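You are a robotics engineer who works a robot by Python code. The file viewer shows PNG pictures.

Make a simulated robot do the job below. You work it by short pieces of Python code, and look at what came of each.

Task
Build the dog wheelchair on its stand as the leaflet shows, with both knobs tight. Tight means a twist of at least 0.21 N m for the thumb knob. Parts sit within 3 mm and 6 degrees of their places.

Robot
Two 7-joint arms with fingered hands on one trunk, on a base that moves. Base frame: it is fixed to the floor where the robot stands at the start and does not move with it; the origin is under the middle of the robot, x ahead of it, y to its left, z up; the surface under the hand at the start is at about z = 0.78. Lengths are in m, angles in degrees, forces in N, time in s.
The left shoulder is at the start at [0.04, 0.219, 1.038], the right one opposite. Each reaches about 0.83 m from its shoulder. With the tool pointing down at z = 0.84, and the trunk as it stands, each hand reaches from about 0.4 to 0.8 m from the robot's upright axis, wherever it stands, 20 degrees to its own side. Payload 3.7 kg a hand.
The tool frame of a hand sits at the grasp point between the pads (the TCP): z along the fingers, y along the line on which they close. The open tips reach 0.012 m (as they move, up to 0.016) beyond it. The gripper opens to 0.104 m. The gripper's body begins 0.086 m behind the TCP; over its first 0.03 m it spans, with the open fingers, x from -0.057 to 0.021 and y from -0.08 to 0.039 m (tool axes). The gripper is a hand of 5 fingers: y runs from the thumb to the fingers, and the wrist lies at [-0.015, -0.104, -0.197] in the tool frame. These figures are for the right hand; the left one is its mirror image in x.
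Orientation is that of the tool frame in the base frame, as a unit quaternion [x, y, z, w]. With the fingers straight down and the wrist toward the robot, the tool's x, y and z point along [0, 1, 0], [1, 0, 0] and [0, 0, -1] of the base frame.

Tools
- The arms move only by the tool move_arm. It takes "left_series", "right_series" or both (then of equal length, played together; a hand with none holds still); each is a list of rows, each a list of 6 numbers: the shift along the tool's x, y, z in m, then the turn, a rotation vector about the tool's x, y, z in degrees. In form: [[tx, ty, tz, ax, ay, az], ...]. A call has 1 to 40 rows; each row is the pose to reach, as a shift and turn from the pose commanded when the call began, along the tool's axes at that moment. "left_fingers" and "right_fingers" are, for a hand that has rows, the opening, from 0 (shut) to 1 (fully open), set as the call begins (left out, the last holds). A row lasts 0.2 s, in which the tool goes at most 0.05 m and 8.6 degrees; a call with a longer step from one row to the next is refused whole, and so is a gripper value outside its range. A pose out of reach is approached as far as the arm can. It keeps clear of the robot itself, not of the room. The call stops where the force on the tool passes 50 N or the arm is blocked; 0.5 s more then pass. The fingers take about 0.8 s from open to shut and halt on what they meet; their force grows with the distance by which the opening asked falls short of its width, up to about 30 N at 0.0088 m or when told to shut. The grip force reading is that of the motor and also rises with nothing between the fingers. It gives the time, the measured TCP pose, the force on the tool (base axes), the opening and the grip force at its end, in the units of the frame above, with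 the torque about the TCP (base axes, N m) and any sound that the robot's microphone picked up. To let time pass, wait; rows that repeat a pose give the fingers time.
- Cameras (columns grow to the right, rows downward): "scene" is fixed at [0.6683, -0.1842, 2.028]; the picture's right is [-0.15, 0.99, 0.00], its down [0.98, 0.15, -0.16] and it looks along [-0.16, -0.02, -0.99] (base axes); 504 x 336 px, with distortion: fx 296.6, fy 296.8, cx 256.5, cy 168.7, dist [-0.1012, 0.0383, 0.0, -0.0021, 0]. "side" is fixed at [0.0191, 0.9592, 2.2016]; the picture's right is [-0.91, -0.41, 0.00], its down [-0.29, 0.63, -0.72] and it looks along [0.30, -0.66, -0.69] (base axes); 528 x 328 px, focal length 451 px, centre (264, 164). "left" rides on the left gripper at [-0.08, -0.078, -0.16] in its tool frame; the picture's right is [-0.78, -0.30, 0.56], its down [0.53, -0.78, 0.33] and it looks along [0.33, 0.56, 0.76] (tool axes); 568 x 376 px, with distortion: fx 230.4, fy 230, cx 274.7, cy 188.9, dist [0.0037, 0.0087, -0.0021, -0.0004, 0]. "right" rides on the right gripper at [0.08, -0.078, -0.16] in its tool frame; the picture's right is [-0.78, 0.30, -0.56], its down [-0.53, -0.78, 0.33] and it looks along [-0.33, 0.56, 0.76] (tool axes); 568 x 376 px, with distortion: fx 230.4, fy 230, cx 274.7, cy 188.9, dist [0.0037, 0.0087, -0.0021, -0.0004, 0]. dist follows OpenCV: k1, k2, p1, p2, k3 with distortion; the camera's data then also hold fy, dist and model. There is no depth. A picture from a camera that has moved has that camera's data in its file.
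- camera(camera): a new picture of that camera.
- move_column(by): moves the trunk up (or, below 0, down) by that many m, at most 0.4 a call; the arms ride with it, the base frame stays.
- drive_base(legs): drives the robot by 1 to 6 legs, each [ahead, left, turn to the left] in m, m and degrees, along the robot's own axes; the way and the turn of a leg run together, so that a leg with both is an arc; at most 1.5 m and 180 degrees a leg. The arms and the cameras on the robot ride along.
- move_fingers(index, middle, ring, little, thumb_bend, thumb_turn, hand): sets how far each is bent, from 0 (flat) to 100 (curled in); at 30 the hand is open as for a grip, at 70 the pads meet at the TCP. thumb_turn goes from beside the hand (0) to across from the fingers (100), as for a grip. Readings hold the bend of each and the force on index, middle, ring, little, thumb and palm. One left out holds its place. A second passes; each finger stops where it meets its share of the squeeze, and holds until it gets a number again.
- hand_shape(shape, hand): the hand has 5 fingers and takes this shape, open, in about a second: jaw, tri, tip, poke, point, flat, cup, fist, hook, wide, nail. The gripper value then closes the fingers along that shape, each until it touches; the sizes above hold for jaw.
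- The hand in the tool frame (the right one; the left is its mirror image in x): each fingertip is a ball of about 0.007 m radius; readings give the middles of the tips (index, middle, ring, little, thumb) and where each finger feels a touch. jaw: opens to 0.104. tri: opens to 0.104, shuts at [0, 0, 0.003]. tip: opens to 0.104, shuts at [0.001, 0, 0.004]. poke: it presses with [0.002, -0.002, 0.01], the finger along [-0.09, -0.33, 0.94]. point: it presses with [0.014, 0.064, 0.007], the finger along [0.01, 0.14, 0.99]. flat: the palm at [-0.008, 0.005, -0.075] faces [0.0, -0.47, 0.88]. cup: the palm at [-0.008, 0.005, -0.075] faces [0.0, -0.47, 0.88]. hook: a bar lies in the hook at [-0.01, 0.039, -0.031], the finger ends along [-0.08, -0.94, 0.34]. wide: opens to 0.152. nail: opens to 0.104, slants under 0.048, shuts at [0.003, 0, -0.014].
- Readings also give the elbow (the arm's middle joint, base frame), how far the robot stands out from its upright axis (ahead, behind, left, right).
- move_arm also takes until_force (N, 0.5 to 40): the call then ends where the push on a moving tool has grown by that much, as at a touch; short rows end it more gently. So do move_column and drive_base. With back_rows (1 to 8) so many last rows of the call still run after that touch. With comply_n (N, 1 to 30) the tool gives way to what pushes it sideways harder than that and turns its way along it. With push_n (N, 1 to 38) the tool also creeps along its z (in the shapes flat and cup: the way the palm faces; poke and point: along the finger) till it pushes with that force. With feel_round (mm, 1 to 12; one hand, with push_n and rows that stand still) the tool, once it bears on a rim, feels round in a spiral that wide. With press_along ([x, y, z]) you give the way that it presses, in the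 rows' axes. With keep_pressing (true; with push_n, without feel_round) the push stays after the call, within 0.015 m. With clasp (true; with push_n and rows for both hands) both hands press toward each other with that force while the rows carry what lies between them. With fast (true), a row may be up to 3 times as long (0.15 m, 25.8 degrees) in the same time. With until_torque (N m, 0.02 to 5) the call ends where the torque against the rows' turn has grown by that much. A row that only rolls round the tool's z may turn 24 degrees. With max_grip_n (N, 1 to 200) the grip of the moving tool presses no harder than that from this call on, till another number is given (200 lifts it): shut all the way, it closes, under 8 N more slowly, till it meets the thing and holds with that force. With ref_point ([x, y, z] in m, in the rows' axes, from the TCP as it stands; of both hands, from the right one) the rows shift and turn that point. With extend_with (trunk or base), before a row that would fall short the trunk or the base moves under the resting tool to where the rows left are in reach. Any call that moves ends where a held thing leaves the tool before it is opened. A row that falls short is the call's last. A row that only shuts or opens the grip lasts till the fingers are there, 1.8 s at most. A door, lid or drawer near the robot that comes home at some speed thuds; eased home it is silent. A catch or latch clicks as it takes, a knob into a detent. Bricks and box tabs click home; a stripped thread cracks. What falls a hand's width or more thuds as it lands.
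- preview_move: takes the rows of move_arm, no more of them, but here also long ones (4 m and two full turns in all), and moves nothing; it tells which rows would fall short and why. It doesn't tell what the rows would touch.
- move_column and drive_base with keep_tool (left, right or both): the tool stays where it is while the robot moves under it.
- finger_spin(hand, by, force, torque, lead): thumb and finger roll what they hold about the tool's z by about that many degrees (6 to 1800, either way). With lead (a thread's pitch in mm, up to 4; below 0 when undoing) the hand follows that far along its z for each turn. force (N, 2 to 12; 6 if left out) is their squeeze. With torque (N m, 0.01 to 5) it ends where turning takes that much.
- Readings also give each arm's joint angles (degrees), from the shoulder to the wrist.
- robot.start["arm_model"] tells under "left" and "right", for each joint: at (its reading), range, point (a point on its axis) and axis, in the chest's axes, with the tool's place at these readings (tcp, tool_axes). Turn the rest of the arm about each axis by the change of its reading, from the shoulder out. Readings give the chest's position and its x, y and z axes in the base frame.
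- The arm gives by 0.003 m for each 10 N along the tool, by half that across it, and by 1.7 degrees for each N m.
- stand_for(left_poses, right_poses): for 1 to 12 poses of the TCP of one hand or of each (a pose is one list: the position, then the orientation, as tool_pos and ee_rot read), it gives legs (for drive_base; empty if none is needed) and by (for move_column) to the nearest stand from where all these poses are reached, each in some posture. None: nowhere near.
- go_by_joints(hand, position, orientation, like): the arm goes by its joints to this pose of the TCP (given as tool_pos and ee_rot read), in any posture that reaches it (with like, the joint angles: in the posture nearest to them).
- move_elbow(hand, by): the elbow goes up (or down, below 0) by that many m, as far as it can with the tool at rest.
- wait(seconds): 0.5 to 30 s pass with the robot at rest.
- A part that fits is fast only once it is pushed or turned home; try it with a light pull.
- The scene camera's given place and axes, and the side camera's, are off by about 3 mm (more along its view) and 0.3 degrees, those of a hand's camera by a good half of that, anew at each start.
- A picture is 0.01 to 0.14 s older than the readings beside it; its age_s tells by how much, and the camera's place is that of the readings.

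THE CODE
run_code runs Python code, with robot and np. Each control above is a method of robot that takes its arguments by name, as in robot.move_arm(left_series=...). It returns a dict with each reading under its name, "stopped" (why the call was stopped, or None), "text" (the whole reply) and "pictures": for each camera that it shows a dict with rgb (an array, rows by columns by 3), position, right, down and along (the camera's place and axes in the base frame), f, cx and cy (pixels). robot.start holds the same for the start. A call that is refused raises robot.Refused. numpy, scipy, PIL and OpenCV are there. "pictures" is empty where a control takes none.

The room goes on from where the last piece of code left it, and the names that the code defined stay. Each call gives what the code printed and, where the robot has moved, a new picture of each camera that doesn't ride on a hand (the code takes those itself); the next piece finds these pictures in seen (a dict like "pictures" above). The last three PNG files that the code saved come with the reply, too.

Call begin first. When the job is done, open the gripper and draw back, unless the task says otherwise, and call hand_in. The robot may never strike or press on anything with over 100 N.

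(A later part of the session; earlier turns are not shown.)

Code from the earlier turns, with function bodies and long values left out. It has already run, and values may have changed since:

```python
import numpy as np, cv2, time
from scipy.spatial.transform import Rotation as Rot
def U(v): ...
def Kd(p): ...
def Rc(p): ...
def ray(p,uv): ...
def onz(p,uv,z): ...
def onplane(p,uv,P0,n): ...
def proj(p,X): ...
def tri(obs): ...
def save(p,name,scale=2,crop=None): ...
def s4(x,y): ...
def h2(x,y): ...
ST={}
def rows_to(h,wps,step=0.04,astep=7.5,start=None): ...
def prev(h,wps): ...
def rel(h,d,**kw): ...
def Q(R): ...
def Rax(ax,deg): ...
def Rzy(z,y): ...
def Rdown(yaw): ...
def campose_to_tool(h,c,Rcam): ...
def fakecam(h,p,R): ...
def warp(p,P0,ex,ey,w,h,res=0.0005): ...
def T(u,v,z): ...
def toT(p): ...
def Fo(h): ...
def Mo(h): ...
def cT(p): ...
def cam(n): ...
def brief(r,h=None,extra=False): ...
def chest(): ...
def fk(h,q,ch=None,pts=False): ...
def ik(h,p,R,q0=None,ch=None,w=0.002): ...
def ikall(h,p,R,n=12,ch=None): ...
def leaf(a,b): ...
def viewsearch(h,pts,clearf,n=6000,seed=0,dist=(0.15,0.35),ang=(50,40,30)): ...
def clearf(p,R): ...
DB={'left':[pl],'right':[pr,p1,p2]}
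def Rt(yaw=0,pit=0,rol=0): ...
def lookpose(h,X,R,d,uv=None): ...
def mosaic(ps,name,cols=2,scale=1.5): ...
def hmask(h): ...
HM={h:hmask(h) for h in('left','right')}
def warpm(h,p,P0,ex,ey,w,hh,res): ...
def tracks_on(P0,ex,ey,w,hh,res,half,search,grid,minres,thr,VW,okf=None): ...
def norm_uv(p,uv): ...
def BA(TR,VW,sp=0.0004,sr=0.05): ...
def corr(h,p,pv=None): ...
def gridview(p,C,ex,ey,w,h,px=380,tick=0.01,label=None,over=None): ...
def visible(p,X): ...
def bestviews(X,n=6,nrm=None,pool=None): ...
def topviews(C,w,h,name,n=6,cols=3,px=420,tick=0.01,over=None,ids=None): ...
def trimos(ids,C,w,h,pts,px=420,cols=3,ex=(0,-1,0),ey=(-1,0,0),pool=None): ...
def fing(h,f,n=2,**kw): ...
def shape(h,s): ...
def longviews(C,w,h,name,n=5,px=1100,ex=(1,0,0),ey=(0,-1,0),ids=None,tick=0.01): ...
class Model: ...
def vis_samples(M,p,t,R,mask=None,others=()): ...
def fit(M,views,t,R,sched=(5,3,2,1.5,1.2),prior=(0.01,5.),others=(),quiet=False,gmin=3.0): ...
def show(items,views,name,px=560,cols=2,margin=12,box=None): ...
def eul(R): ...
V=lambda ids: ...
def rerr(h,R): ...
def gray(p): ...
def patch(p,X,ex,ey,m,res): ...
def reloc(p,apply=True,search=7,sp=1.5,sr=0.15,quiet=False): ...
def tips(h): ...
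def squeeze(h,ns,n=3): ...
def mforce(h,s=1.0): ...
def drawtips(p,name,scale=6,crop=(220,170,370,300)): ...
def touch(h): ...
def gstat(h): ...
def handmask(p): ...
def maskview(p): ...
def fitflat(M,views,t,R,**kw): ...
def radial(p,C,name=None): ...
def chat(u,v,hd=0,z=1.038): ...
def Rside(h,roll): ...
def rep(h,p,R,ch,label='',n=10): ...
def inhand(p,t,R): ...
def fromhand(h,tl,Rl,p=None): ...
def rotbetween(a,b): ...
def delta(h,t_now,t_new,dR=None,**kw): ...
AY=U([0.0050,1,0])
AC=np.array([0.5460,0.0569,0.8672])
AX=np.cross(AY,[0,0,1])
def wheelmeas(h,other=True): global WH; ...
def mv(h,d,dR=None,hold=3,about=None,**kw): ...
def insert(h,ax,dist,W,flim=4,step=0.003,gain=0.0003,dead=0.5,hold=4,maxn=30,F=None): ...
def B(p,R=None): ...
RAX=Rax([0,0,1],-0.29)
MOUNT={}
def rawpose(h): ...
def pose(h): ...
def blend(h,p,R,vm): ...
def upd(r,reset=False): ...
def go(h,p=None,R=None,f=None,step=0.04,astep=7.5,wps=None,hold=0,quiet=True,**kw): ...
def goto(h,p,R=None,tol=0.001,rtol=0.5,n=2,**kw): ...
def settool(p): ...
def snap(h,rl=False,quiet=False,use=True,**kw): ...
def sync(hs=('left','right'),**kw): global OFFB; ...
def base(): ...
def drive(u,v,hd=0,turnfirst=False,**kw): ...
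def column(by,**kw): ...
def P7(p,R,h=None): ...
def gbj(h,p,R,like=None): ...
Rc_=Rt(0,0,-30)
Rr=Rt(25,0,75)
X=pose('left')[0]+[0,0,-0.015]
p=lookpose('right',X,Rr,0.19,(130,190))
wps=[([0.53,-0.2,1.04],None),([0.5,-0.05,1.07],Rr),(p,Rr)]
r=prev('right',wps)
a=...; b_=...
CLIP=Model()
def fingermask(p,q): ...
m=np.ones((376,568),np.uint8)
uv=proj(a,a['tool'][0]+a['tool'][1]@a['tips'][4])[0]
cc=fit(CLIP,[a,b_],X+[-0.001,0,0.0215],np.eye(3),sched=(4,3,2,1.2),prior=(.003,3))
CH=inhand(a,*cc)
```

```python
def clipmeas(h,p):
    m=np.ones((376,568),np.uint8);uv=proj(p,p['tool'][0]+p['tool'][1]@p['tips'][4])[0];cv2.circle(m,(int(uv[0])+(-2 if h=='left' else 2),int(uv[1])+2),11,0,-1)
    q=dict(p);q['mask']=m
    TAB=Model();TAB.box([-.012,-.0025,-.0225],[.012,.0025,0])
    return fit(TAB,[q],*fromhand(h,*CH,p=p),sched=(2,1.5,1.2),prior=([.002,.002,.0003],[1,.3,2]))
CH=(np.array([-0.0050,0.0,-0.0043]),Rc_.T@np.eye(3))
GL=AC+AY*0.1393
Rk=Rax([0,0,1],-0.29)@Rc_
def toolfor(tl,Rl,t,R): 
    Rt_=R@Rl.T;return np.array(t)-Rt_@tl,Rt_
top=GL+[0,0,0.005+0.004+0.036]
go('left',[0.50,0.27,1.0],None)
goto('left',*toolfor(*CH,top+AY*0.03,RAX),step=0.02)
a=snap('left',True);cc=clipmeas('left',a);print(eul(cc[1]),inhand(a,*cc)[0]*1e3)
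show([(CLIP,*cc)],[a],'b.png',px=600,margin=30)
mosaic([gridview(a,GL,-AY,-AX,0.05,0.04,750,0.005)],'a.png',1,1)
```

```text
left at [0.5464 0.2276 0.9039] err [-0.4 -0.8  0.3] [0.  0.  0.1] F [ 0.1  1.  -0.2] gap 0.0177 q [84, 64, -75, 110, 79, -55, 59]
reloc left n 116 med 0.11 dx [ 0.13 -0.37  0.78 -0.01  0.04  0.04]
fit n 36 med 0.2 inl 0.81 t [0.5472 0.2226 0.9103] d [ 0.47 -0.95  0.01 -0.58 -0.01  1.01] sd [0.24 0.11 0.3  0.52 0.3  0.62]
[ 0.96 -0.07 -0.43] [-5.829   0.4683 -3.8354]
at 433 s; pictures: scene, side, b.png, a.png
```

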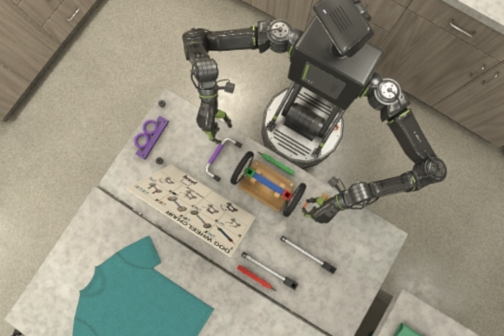

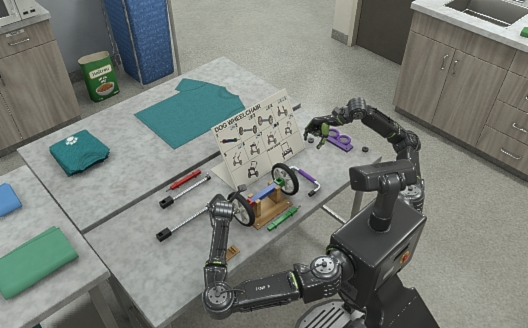

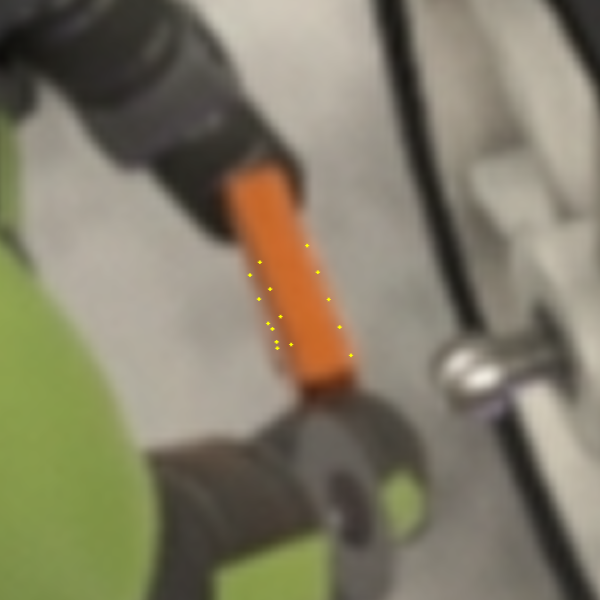

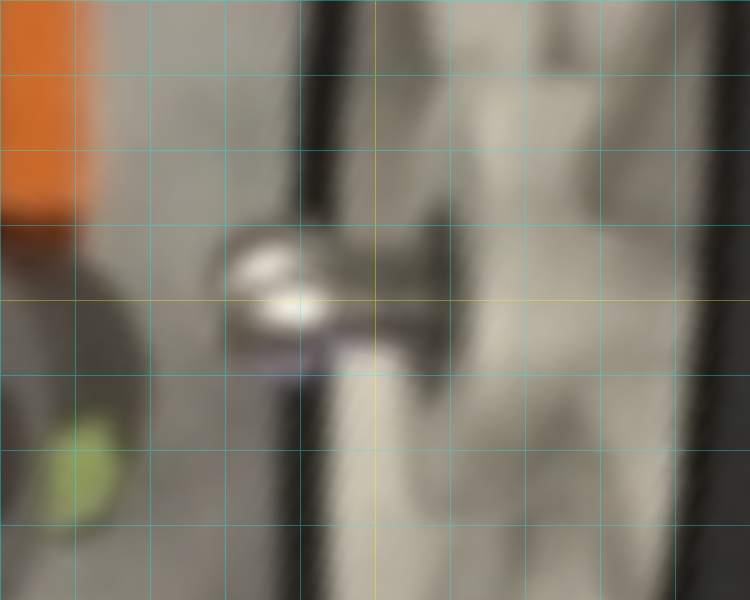

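```python
v0=gridview(a,cc[0],-AY,-AX,0.04,0.04,600,0.005)
CH=inhand(a,*cc)
dR=Rax([0,0,1],-0.29-0.5)
delta('left',cc[0],top+AY*0.0003,dR,step=0.006,until_force=3);gstat('left')
a=snap('left',True);c2=fromhand('left',*CH,p=a);print((c2[0]-GL)*1e3)
mosaic([v0,gridview(a,GL+[0,0,c2[0][2]-GL[2]],-AY,-AX,0.04,0.04,600,0.005)],'a.png',2,1)
save(a,'b.png',5,(220,150,400,290))
```

```text
left t 435.4 z 0.9033 gap 0.0176 ff [9.3, 0.0, 0.1, 0.1, 9.3] tips [[-1, 16, 4], [8, -2, -59], [-1, -17, 3]] touch [[-1.3, 12.7, 3.8], [-0.4, -11.6, 3.1]] F [ 0.1  0.3 -0.1] M [-0.    0.01 -0.01] 
reloc left n 121 med 0.1 dx [-0.16 -0.22  0.25  0.05  0.05  0.19]
[-0.9009  2.399  44.8546]
at 435 s; pictures: scene, side, a.png, b.png
```

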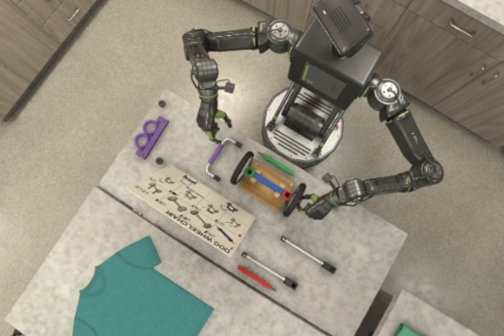

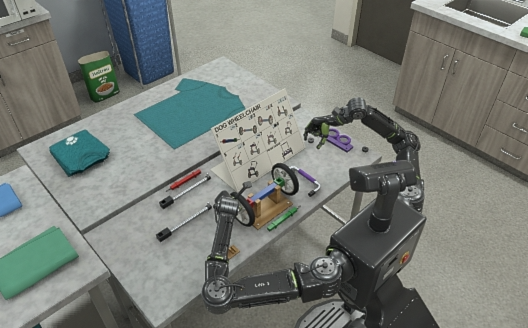

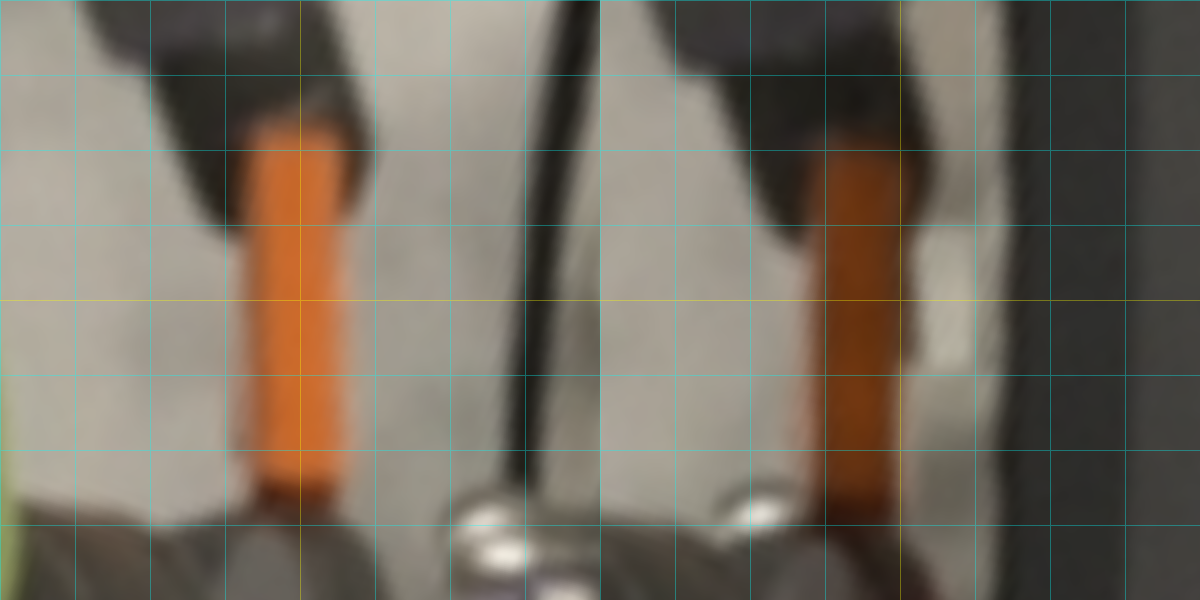

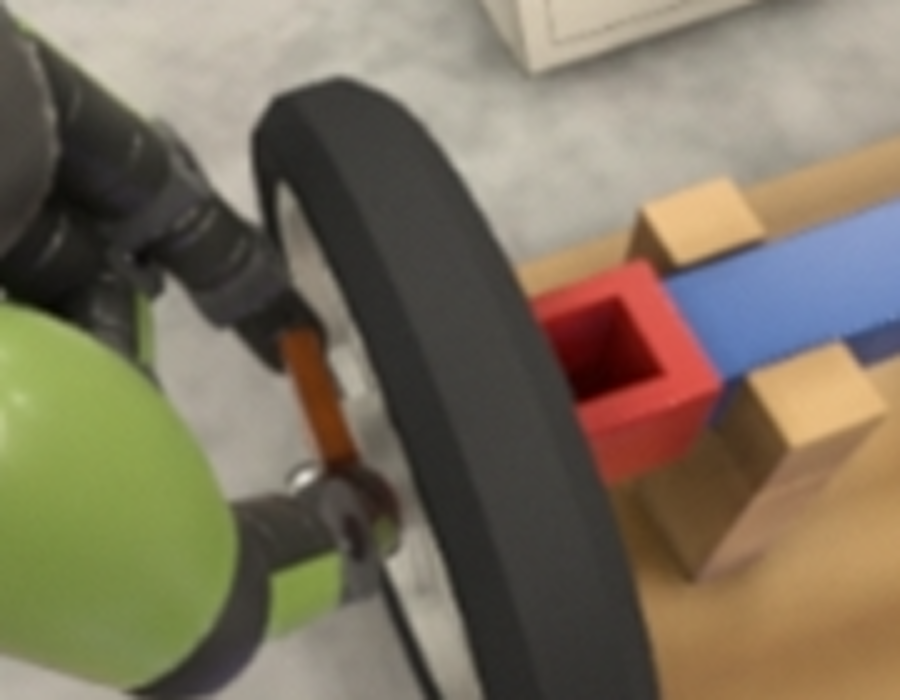

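```python
def servo(h,IH,t,R=None,tol=0.0004,n=5,rtol=0.3,**kw):
    for i in range(n+1):
        p=snap(h,True,quiet=True);tn,Rn=fromhand(h,*IH,p=p);e=np.array(t)-tn
        dR=np.eye(3) if R is None else R@Rn.T;er=np.degrees(Rot.from_matrix(dR).as_rotvec())
        print('  servo err mm',np.round(e*1e3,1),'deg',np.round(er,1),'' if p['dx'] is not None else 'NO RELOC')
        if (np.linalg.norm(e)<tol*1.3 and np.linalg.norm(er)<rtol*1.5) or i==n: break
        r=delta(h,tn,t,dR if np.linalg.norm(er)>rtol else None,hold=2,**kw)
        if r['stopped']: break
    return p
a=servo('left',CH,top+AY*0.0002)
F=insert('left',[0,0,-1],0.019,0.0,flim=3,step=0.002)
a=snap('left',True);c2=fromhand('left',*CH,p=a);print((c2[0]-GL)*1e3);gstat('left')
save(a,'b.png',5,(220,150,400,290))
```

```text
servo err mm [ 0.9 -2.2  0.2] deg [0. 0. 0.] 
  servo err mm [-0.3  0.1 -0.4] deg [0. 0. 0.] 
0 gone 2.0 pos [0.5465 0.1991 0.9017] F [0.1 0.1 0.1] ff [9.3, 0.1, 0.1, 0.0, 9.3]  
1 gone 3.8 pos [0.5462 0.1993 0.9   ] F [ 0.3  0.1 -0. ] ff [9.4, 0.0, 0.0, 0.1, 9.4]  
2 gone 6.0 pos [0.546  0.1994 0.8977] F [0.  0.1 0.1] ff [9.5, 0.1, 0.0, 0.0, 9.6]  
3 gone 7.8 pos [0.5461 0.1995 0.8959] F [0.1 0.3 0. ] ff [9.6, 0.0, 0.0, 0.0, 9.7]  
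4 gone 9.8 pos [0.5463 0.1997 0.8939] F [0.3 0.1 0.2] ff [9.5, 0.0, 0.0, 0.1, 9.1]  
5 gone 11.7 pos [0.5464 0.1999 0.892 ] F [ 0.1 -0.2  3.3] ff [9.7, 0.1, 0.1, 0.0, 9.5]  
reloc left n 112 med 0.1 dx [ 0.93  0.73  0.93  0.04 -0.02  0.08]
[ 1.0328  0.4675 34.864 ]
left t 443.7 z 0.8925 gap 0.0157 ff [9.7, 0.1, 0.1, 0.0, 9.5] tips [[-1, 16, 4], [8, -2, -59], [-2, -18, 4]] touch [[-1.2, 11.4, 4.0], [-2.1, -13.0, 3.8]] F [ 0.6 -0.4  3.5] M [-0.01 -0.   -0.02]
at 444 s; pictures: scene, side, b.png
```

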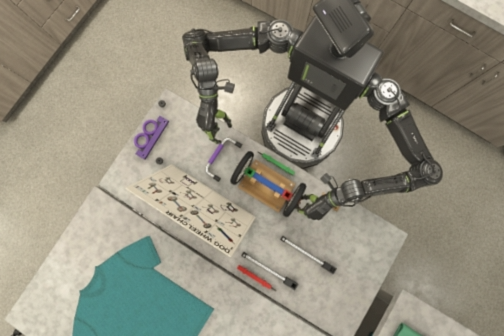

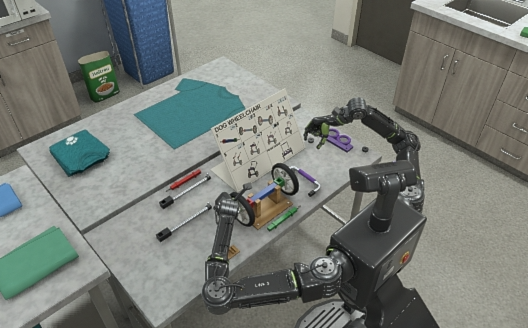

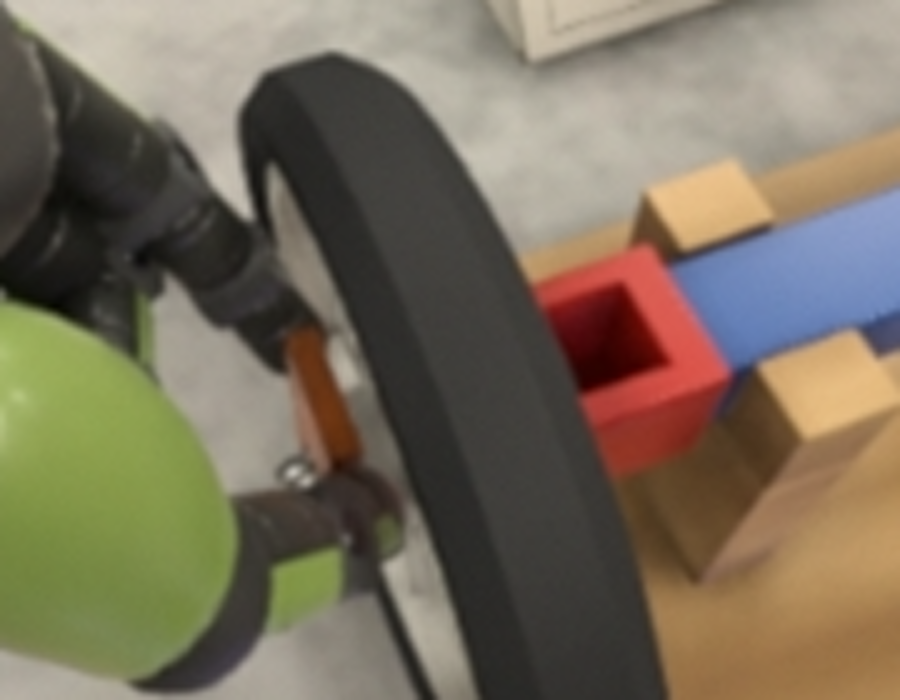

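```python
prevp=DB['left'][-2]
mosaic([gridview(x,GL+[0,0,0.015],-AY,-AX,0.04,0.05,600,0.005) for x in(prevp,a)],'a.png',2,1)
TAB=Model();TAB.box([-.012,-.0025,-.0225],[.012,.0025,0])
q=dict(a);m=np.ones((376,568),np.uint8);uv=proj(a,a['tool'][0]+a['tool'][1]@a['tips'][4])[0];cv2.circle(m,(int(uv[0])-2,int(uv[1])+2),11,0,-1);q['mask']=m
for r0 in(0,6,12):
    cc=fit(TAB,[q],c2[0]-AY*0.001,Rax([1,0,0],r0)@c2[1],sched=(2,1.5,1.2),prior=([.002,.002,.0003],[8,.3,2]));print(eul(cc[1]),(cc[0]-GL)*1e3)
show([(CLIP,*cc)],[q],'b.png',px=700,margin=14)
```

```text
fit n 37 med 0.29 inl 0.86 t [0.5474 0.1963 0.8997] d [-0.37  0.61  0.01 -2.82  0.   -0.84] sd [0.3  0.13 0.3  0.54 0.3  0.59]
[-0.88 -0.06 -3.38] [ 0.6585  0.0766 34.8773]
fit n 35 med 0.31 inl 0.57 t [0.5474 0.1962 0.8997] d [-0.36  0.53  0.01 -1.53 -0.   -0.23] sd [0.27 0.14 0.3  0.8  0.3  0.72]
[-0.28 -0.04  3.91] [ 0.6716 -0.007  34.878 ]
fit n 32 med 0.37 inl 0.59 t [0.5472 0.1961 0.8997] d [-0.48  0.43 -0.   -5.16  0.03 -0.86] sd [0.28 0.15 0.3  0.96 0.3  0.78]
[-0.91 -0.05  6.29] [ 0.5491 -0.1059 34.8619]
at 444 s; pictures: a.png, b.png
```

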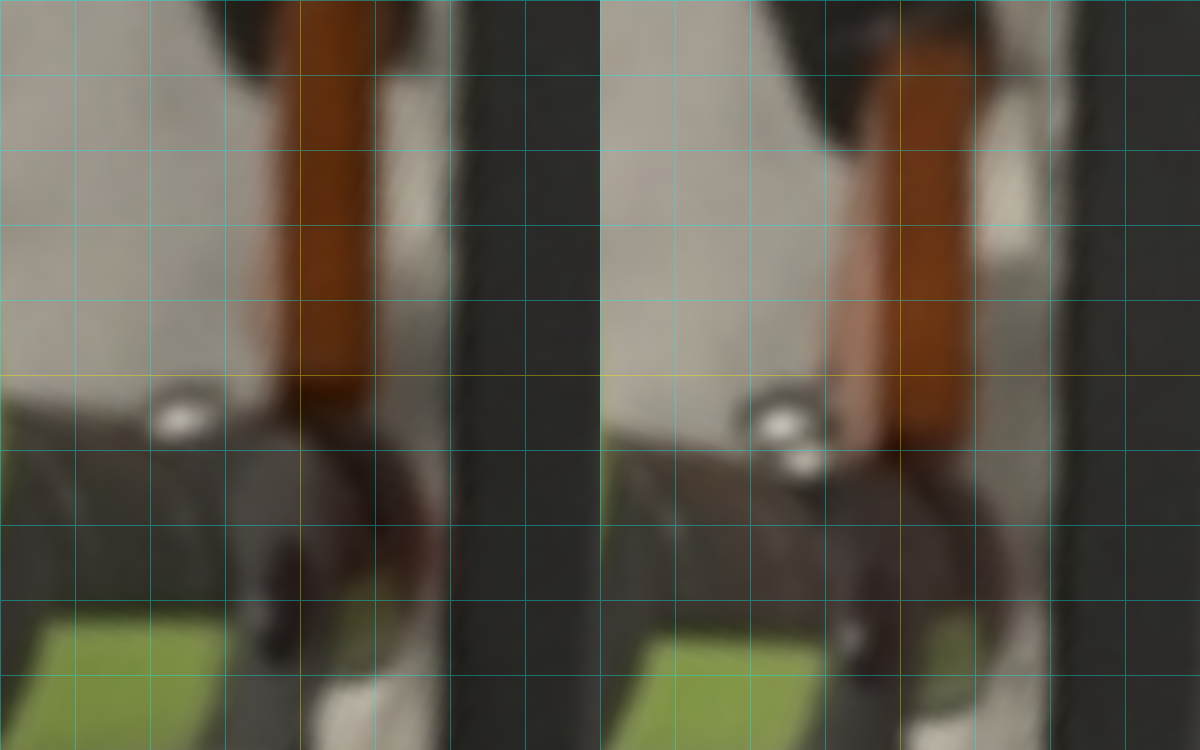

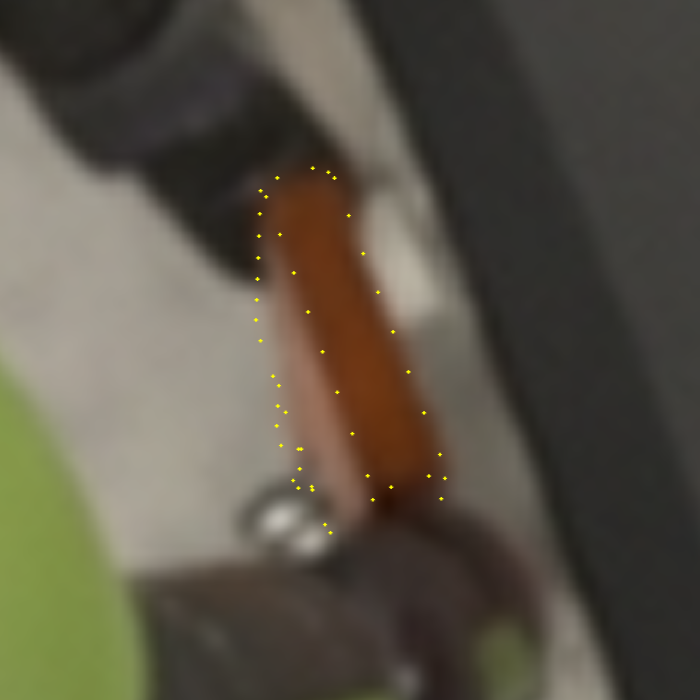

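```python
mv('left',[0,0,0.007]);gstat('left')
a2=snap('left',True);c2=fromhand('left',*CH,p=a2);print((c2[0]-GL)*1e3)
mosaic([gridview(x,fromhand('left',*CH,p=x)[0],-AY,-AX,0.03,0.05,450,0.005) for x in(prevp,a,a2)],'a.png',3,1)
print(a2['position']-c2[0])
```

```text
left t 444.8 z 0.8993 gap 0.0156 ff [9.2, 0.1, 0.1, 0.0, 9.2] tips [[-1, 16, 4], [8, -2, -59], [-1, -18, 4]] touch [[-1.6, 11.5, 4.6], [-0.5, -13.3, 3.5]] F [ 0.6  0.  -0.2] M [ 0.01 -0.04  0.04] 
reloc left n 118 med 0.1 dx [0.03 0.24 0.46 0.02 0.02 0.07]
[ 0.0502  0.0016 39.8494]
[-0.077   0.0157  0.1717]
at 445 s; pictures: scene, side, a.png
```

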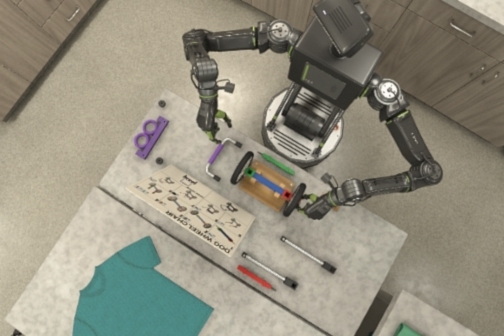

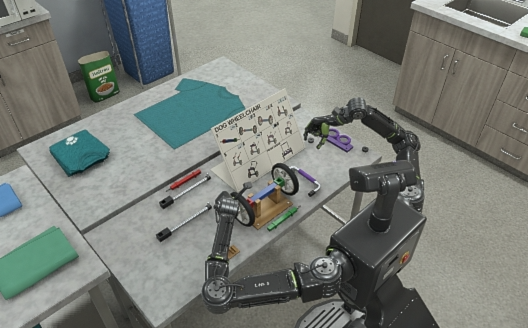

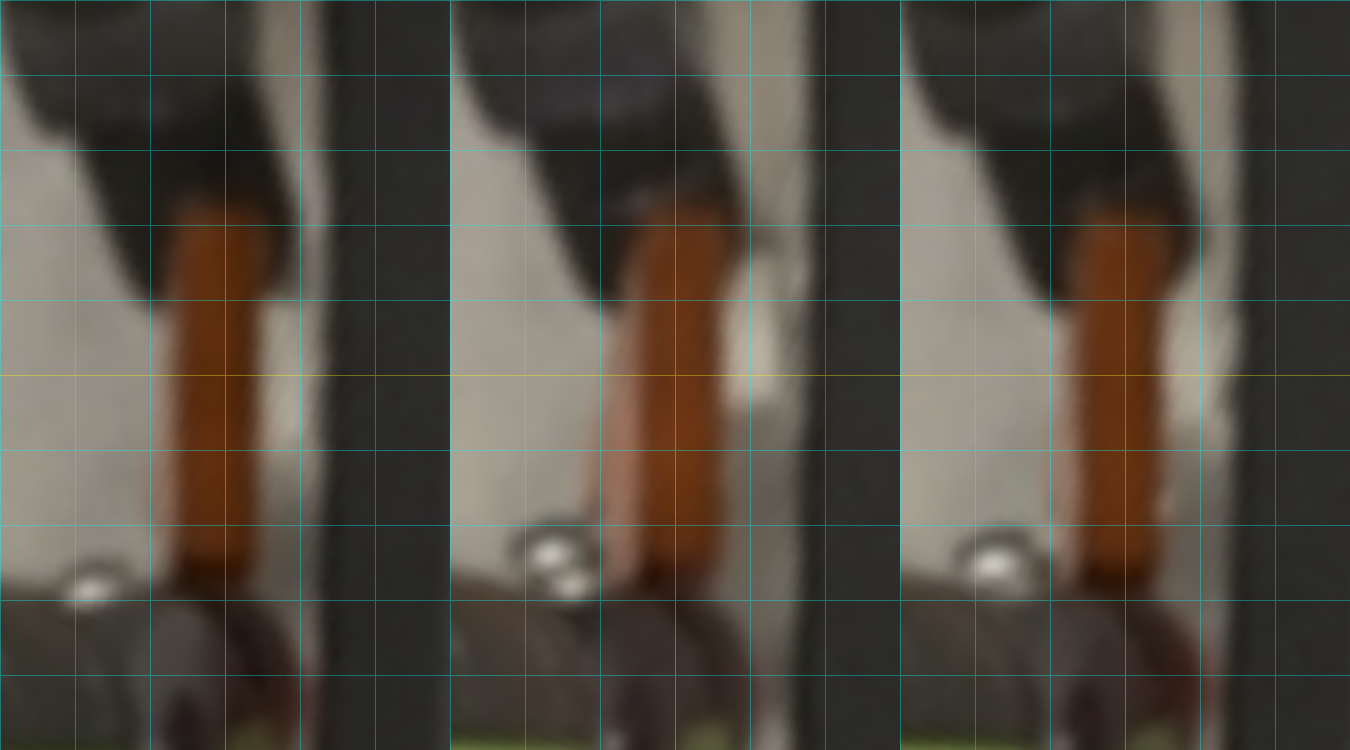

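```python
a=servo('left',CH,GL+[0,0,0.040]-AY*0.0012,tol=0.0003)
for i in range(6):
    F=mv('left',[0,0,-0.0015],hold=4);p=snap('left',True,quiet=True);c2=fromhand('left',*CH,p=p);print(np.round((c2[0]-GL)*1e3,1),F.round(1))
    if F[2]>2.5: break
mosaic([gridview(x,fromhand('left',*CH,p=x)[0],-AY,-AX,0.03,0.05,450,0.005) for x in(a,p)],'a.png',2,1)
```

```text
servo err mm [-0.1 -1.2  0.2] deg [0. 0. 0.] 
  servo err mm [-0.1 -0.2 -0.2] deg [0. 0. 0.] 
[-0.  -1.6 38.6] [-0.1 -0.   0. ]
[-0.8 -0.6 38. ] [0.5 0.2 0.4]
[ 0.2 -0.7 36. ] [0.4 0.2 0.4]
[-0.1 -0.3 35.1] [ 1.2 -0.2  1. ]
[ 0.1 -0.2 34.7] [ 1.  -0.1  2.4]
[ 0.3 -0.4 34.3] [0.1 0.4 4.1]
at 452 s; pictures: scene, side, a.png
```

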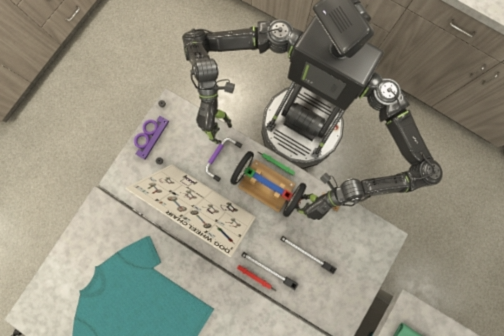

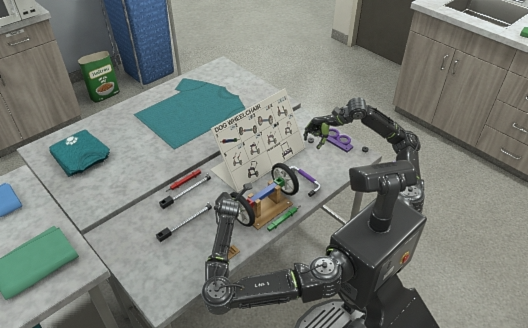

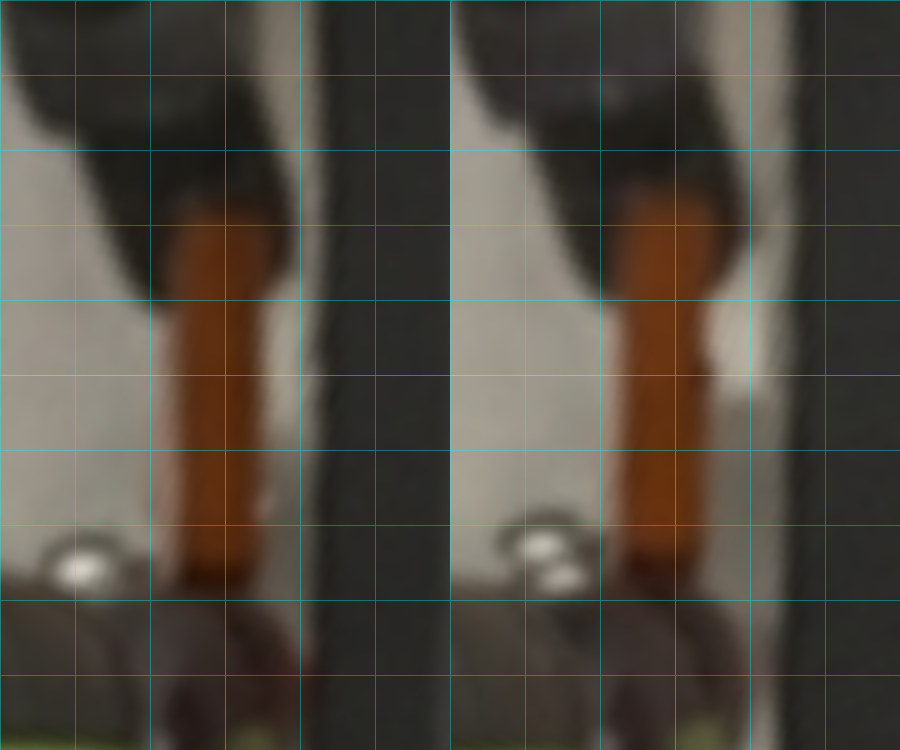

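```python
squeeze('left',[13],4)
seq=[]
for i in range(7):
    F=mv('left',[0,0,-0.0015],hold=4);p=snap('left',True,quiet=True);c2=fromhand('left',*CH,p=p);print(np.round((c2[0]-GL)*1e3,1),F.round(1),tips('left')[0],tips('left')[4],ST['left_finger forces']);seq.append(p)
    if F[2]>9 or (c2[0]-GL)[2]<0.029: break
mosaic([gridview(x,fromhand('left',*CH,p=x)[0],-AY,-AX,0.024,0.05,240,0.005) for x in seq],'a.png',len(seq),1)
```

```text
left t 453.0 z 0.8914 gap 0.0189 ff [13.2, 0.0, 0.0, 0.0, 12.7] tips [[-1, 16, 3], [8, -2, -59], [-1, -17, 4]] touch [[-0.3, 12.7, 3.8], [-0.6, -11.5, 3.2]] F [0.4 0.6 4. ] M [ 0.01 -0.03 -0.02] 
[ 0.5 -1.  33.4] [0.1 0.7 5.8] [-1, 16, 3] [-1, -17, 4] [13.1, 0.0, 0.0, 0.0, 13.2, 0.0]
[ 0.9 -1.2 32.8] [-0.3  1.3  7.3] [-1, 16, 3] [-1, -17, 4] [13.1, 0.0, 0.1, 0.1, 13.5, 0.0]
[ 1.1 -1.3 32.4] [-0.4  1.3  8.8] [0, 15, 4] [-1, -17, 4] [14.2, 0.1, 0.1, 0.0, 14.6, 0.1]
[ 1.3 -1.3 32. ] [-0.6  1.6  9.8] [0, 15, 4] [-1, -18, 3] [14.1, 0.0, 0.0, 0.0, 14.7, 0.0]
at 457 s; pictures: scene, side, a.png
```

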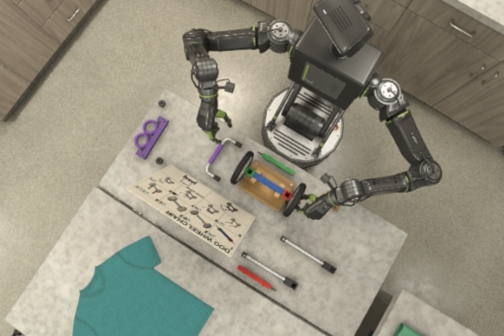

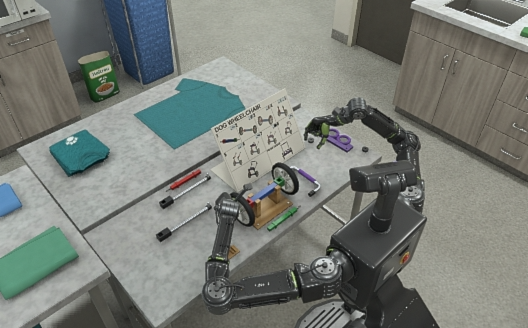

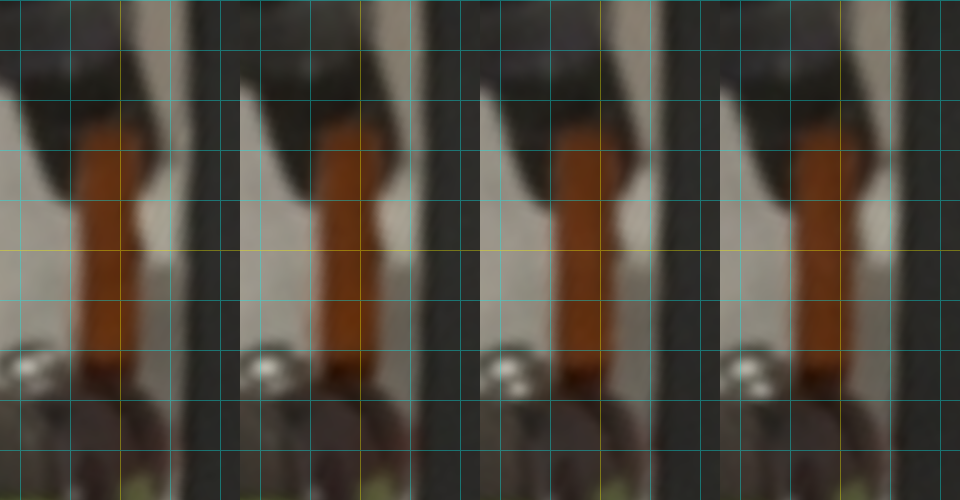

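```python
mv('left',[0,0,0.012],hold=2);gstat('left')
squeeze('left',[10])
mv('left',[0,0.03,0.005],hold=1,step=0.01)
a=snap('left',True);v1=gridview(a,GL,-AY,-AX,0.04,0.04,600,0.005)
Rv=Rax([0,0,1],-70)@Rc_
wl_=[([0.52,0.27,1.0],None),([0.50,0.25,1.15],Rv)]
r=prev('left',wl_)
if 'every row' in r['text']:
    go('left',wps=wl_,step=0.03,astep=6);gstat('left')
    X=fromhand('left',*CH)[0]+[0,0,-0.028];print(X)
    Rr=Rt(10,0,80)
    p=lookpose('right',X,Rr,0.14,(90,170));print(p,p+Rr@MOUNT['right'][0],pose('left')[0])
    wps=[([0.5,-0.05,1.07],Rr),(p,Rr)]
    r=prev('right',wps)
mosaic([v1],'a.png',1,1)
```

```text
left t 458.5 z 0.9005 gap 0.0195 ff [13.6, 0.0, 0.0, 0.1, 13.5] tips [[0, 15, 4], [8, -2, -59], [1, -17, 2]] touch [[-0.2, 11.9, 4.2], [0.6, -11.8, 2.7]] F [ 0.1 -0.9  0.2] M [ 0.04 -0.01 -0.03] 
left t 459.2 z 0.9005 gap 0.0192 ff [9.9, 0.0, 0.0, 0.0, 9.8] tips [[-1, 16, 4], [8, -2, -59], [0, -18, 4]] touch [[-0.4, 11.6, 4.5], [0.7, -11.3, 3.5]] F [ 0.5 -0.2  0.3] M [ 0.01  0.01 -0.01] 
reloc left n 112 med 0.1 dx [0.9  0.21 0.27 0.02 0.02 0.05]
every row is in reach
left fingertips at the last pose, as now bent (base frame): [[0.555, 0.022, 1.148], [0.595, 0.039, 1.198], [0.613, 0.04, 1.196], [0.626, 0.041, 1.194], [0.558, 0.055, 1.149]]
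left t 464.2 z 1.1531 gap 0.0183 ff [9.0, 0.1, 0.1, 0.0, 9.0] tips [[-1, 16, 4], [8, -2, -59], [-2, -18, 2]] touch [[-0.7, 11.6, 3.9], [-0.3, -12.0, 2.9]] F [-0.3 -0.   0.9] M [0.01 0.04 0.01] 
[0.4985 0.2494 1.1314]
[0.5321 0.2666 1.0106] [0.4799 0.1112 1.116 ] [0.5012 0.2509 1.1531]
every row is in reach
right fingertips at the last pose, as now bent (base frame): [[0.629, 0.039, 1.008], [0.583, -0.004, 1.008], [0.576, -0.014, 0.994], [0.574, -0.022, 0.985], [0.564, 0.053, 1.009]]
at 464 s; pictures: scene, side, a.png
```

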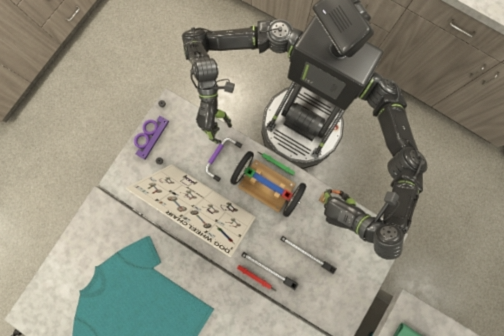

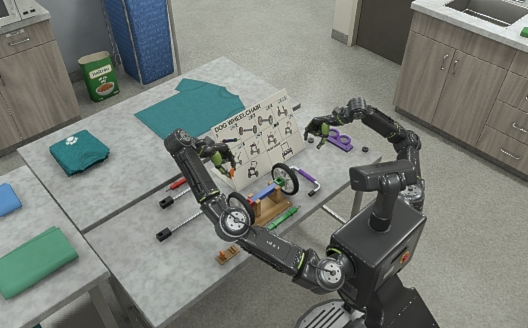

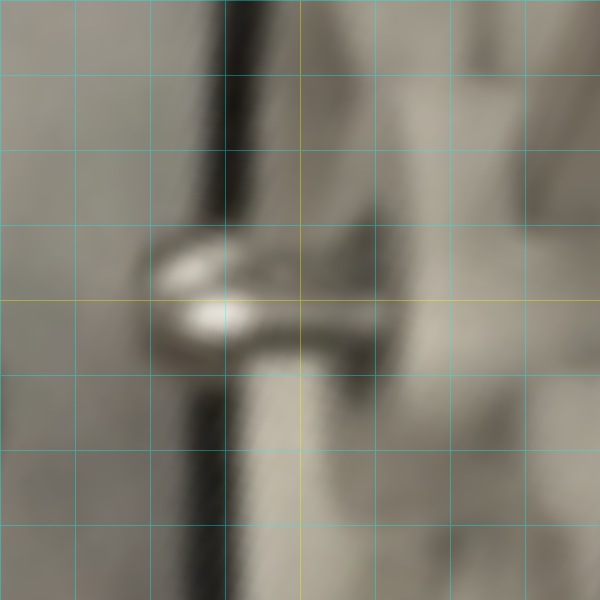

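```python
go('right',wps=wps,hold=1)
ims=[]
for k in range(2):
    a=snap('left');b_=snap('right');t,R=fromhand('left',*CH,p=a)
    d=b_['position']-t;d[2]=0;d=U(d);print(np.degrees(np.arccos(abs(d@R[:,0]))))
    ims.append(gridview(b_,t-[0,0,0.022],np.cross([0,0,1],d),[0,0,-1],0.04,0.05,640,0.005))
    if k==0:
        ang=np.degrees(np.arctan2(np.cross(R[:,0],d)[2],R[:,0]@d));print(ang)
        mv('left',[0,0,0],Rax([0,0,1],ang),about=t,astep=5,hold=2,step=0.02)
mosaic(ims,'a.png',2,1);gstat('left')
```

```text
29.096086244696167
-29.09539161197219
   **  left hand out of reach, approached as far as the arm can : row 2 (row 2: joint 5, 6 at its end (1 is at the shoulder); short by 0.002 m and 6.0 degrees)
24.726440675579564
left t 470.5 z 1.1509 gap 0.0183 ff [9.0, 0.1, 0.1, 0.1, 9.1] tips [[-1, 16, 4], [8, -2, -59], [-2, -16, 3]] touch [[-1.0, 12.1, 4.6], [-1.1, -11.1, 3.1]] F [-0.  -0.8  0.3] M [ 0.01 -0.02  0.  ]
at 470 s; pictures: scene, side, a.png
```

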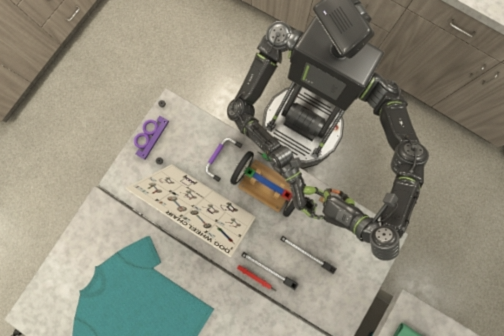

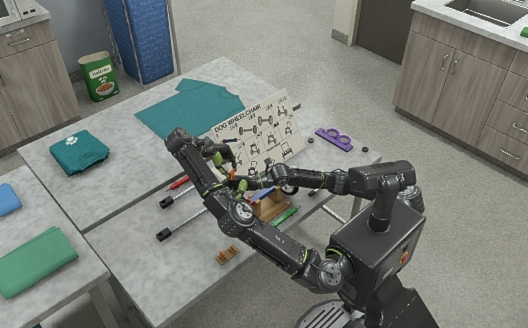

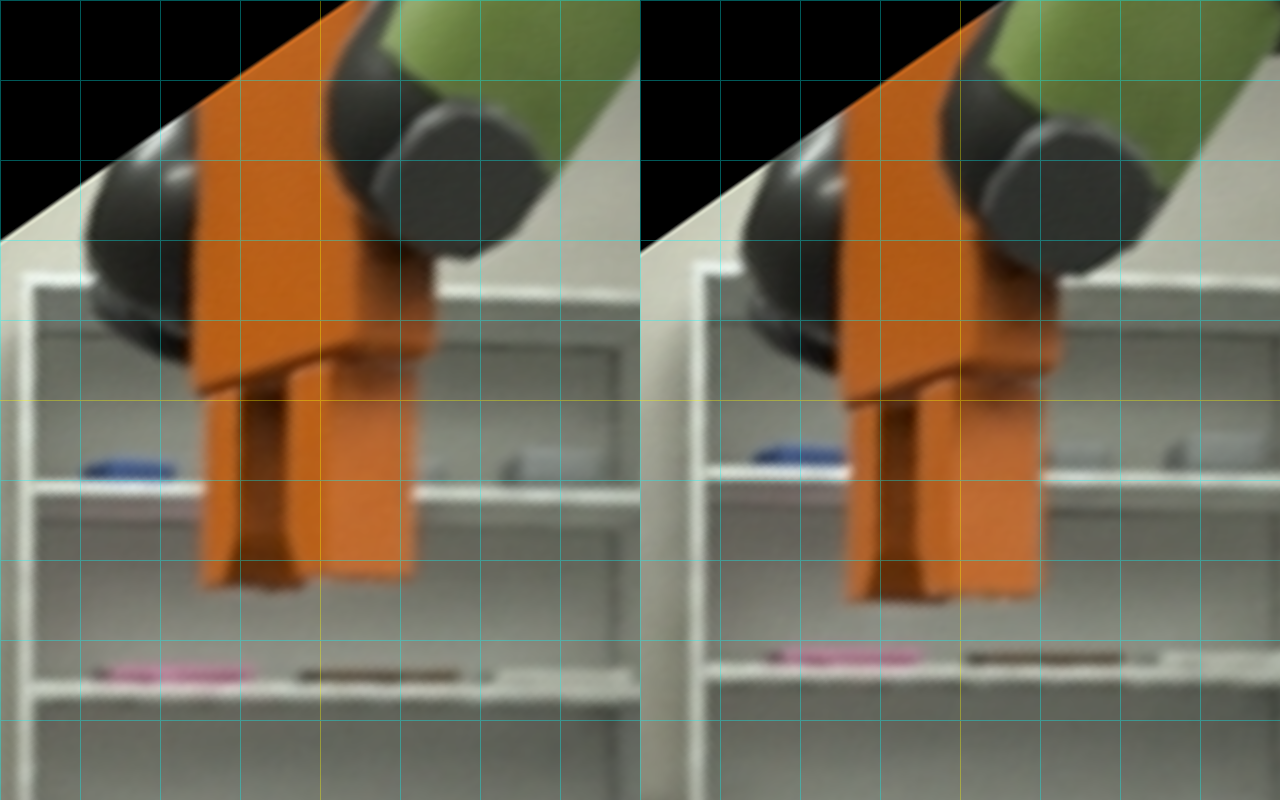

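```python
def clipmodel(th=.0027):
    M=Model();M.box([-.012,-th,-.0225],[.012,th,0])
    for sg in(1,-1):
        a1,a2=sorted([sg*.0035,sg*.009]);M.box([a1,-th,-.0355],[a2,th,-.0225],False)
        for y in(th,-th):
            M.line([sg*.009,y,-.0355],[sg*.009,y,-.0225],0.0015);M.line([sg*.0035,y,-.032],[sg*.0035,y,-.0225],0.0015);M.line([sg*.005,y,-.0355],[sg*.009,y,-.0355],0.001,0.0005)
        M.line([sg*.009,-th,-.0355],[sg*.009,th,-.0355],0.001)
    return M
CLIP=clipmodel()
for a,b_ in zip(DB['left'][-2:],DB['right'][-2:]):
    q=dict(b_);fingermask(q,a)
    cc=fit(CLIP,[q],*fromhand('left',*CH,p=a),sched=(6,4,3,2,1.2),prior=(.0015,3));ih=inhand(a,*cc);print(ih[0]*1e3,eul(Rc_@ih[1]))
show([(CLIP,*cc)],[q],'a.png',px=700,margin=10)
print(CH[0]*1e3,eul(Rc_@CH[1]))
```

```text
fit n 77 med 0.2 inl 0.82 t [0.498  0.2487 1.1595] d [-0.56 -2.2   1.95  1.17  0.99 -2.58] sd [0.25 0.68 0.08 0.34 0.49 0.35]
[-7.9109  2.3514 -4.8737] [-1.56  1.45 -1.13]
fit n 75 med 0.23 inl 0.79 t [0.4957 0.2464 1.1572] d [-0.94 -2.24  0.89  1.52  0.82 -2.43] sd [0.25 0.82 0.07 0.35 0.5  0.33]
[-7.5997  2.3565 -3.8435] [-1.43  1.68 -0.95]
[-5.829   0.4683 -3.8354] [ 1.01 -0.   -0.58]
at 470 s; pictures: a.png
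```

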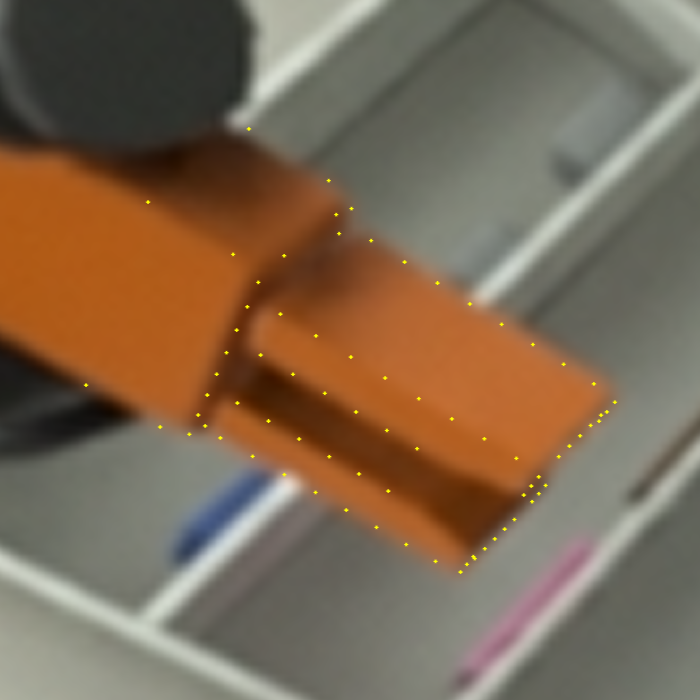

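```python
go('right',wps=[([0.5,0.05,1.04],None),([0.50,-0.15,1.04],Rt(0,0,30))])
CH=(CH[0],Rc_.T@Rot.from_euler('ZYX',[-1.3,1.2,-1.0],degrees=True).as_matrix())
tp,tR=toolfor(*CH,GL+[0,0,0.043]+AY*0.022,RAX)
go('left',wps=[([0.52,0.28,1.05],tR),(tp+[0,0.02,0.03],tR)],step=0.03,astep=6)
goto('left',tp,tR,step=0.015);gstat('left')
a=snap('left',True);t,R=fromhand('left',*CH,p=a);print((t-GL)*1e3,eul(R),a['position']-t)
mosaic([gridview(a,GL,-AY,-AX,0.03,0.03,600,0.001*5),gridview(a,t,-AY,-AX,0.03,0.03,600,0.005)],'a.png',2,1)
```

```text
left at [0.5463 0.2213 0.9012] err [-0.1 -0.1 -0.4] [-0.   0.1  0. ] F [ 0.2 -0.3  0.4] gap 0.0183 q [122, 60, -122, 111, 85, -36, 67]
left t 480.2 z 0.9012 gap 0.0183 ff [9.1, 0.1, 0.1, 0.0, 9.2] tips [[-1, 16, 4], [8, -2, -59], [0, -17, 3]] touch [[-1.1, 11.6, 4.4], [0.2, -12.2, 2.6]] F [ 0.2 -0.3  0.4] M [-0.03  0.01 -0.03] 
reloc left n 116 med 0.11 dx [1.11 0.16 0.12 0.04 0.04 0.03]
[ 0.9138 21.7761 43.0507] [-0.07  0.18 -0.11] [-0.081   0.0104  0.1703]
at 480 s; pictures: scene, side, a.png
```

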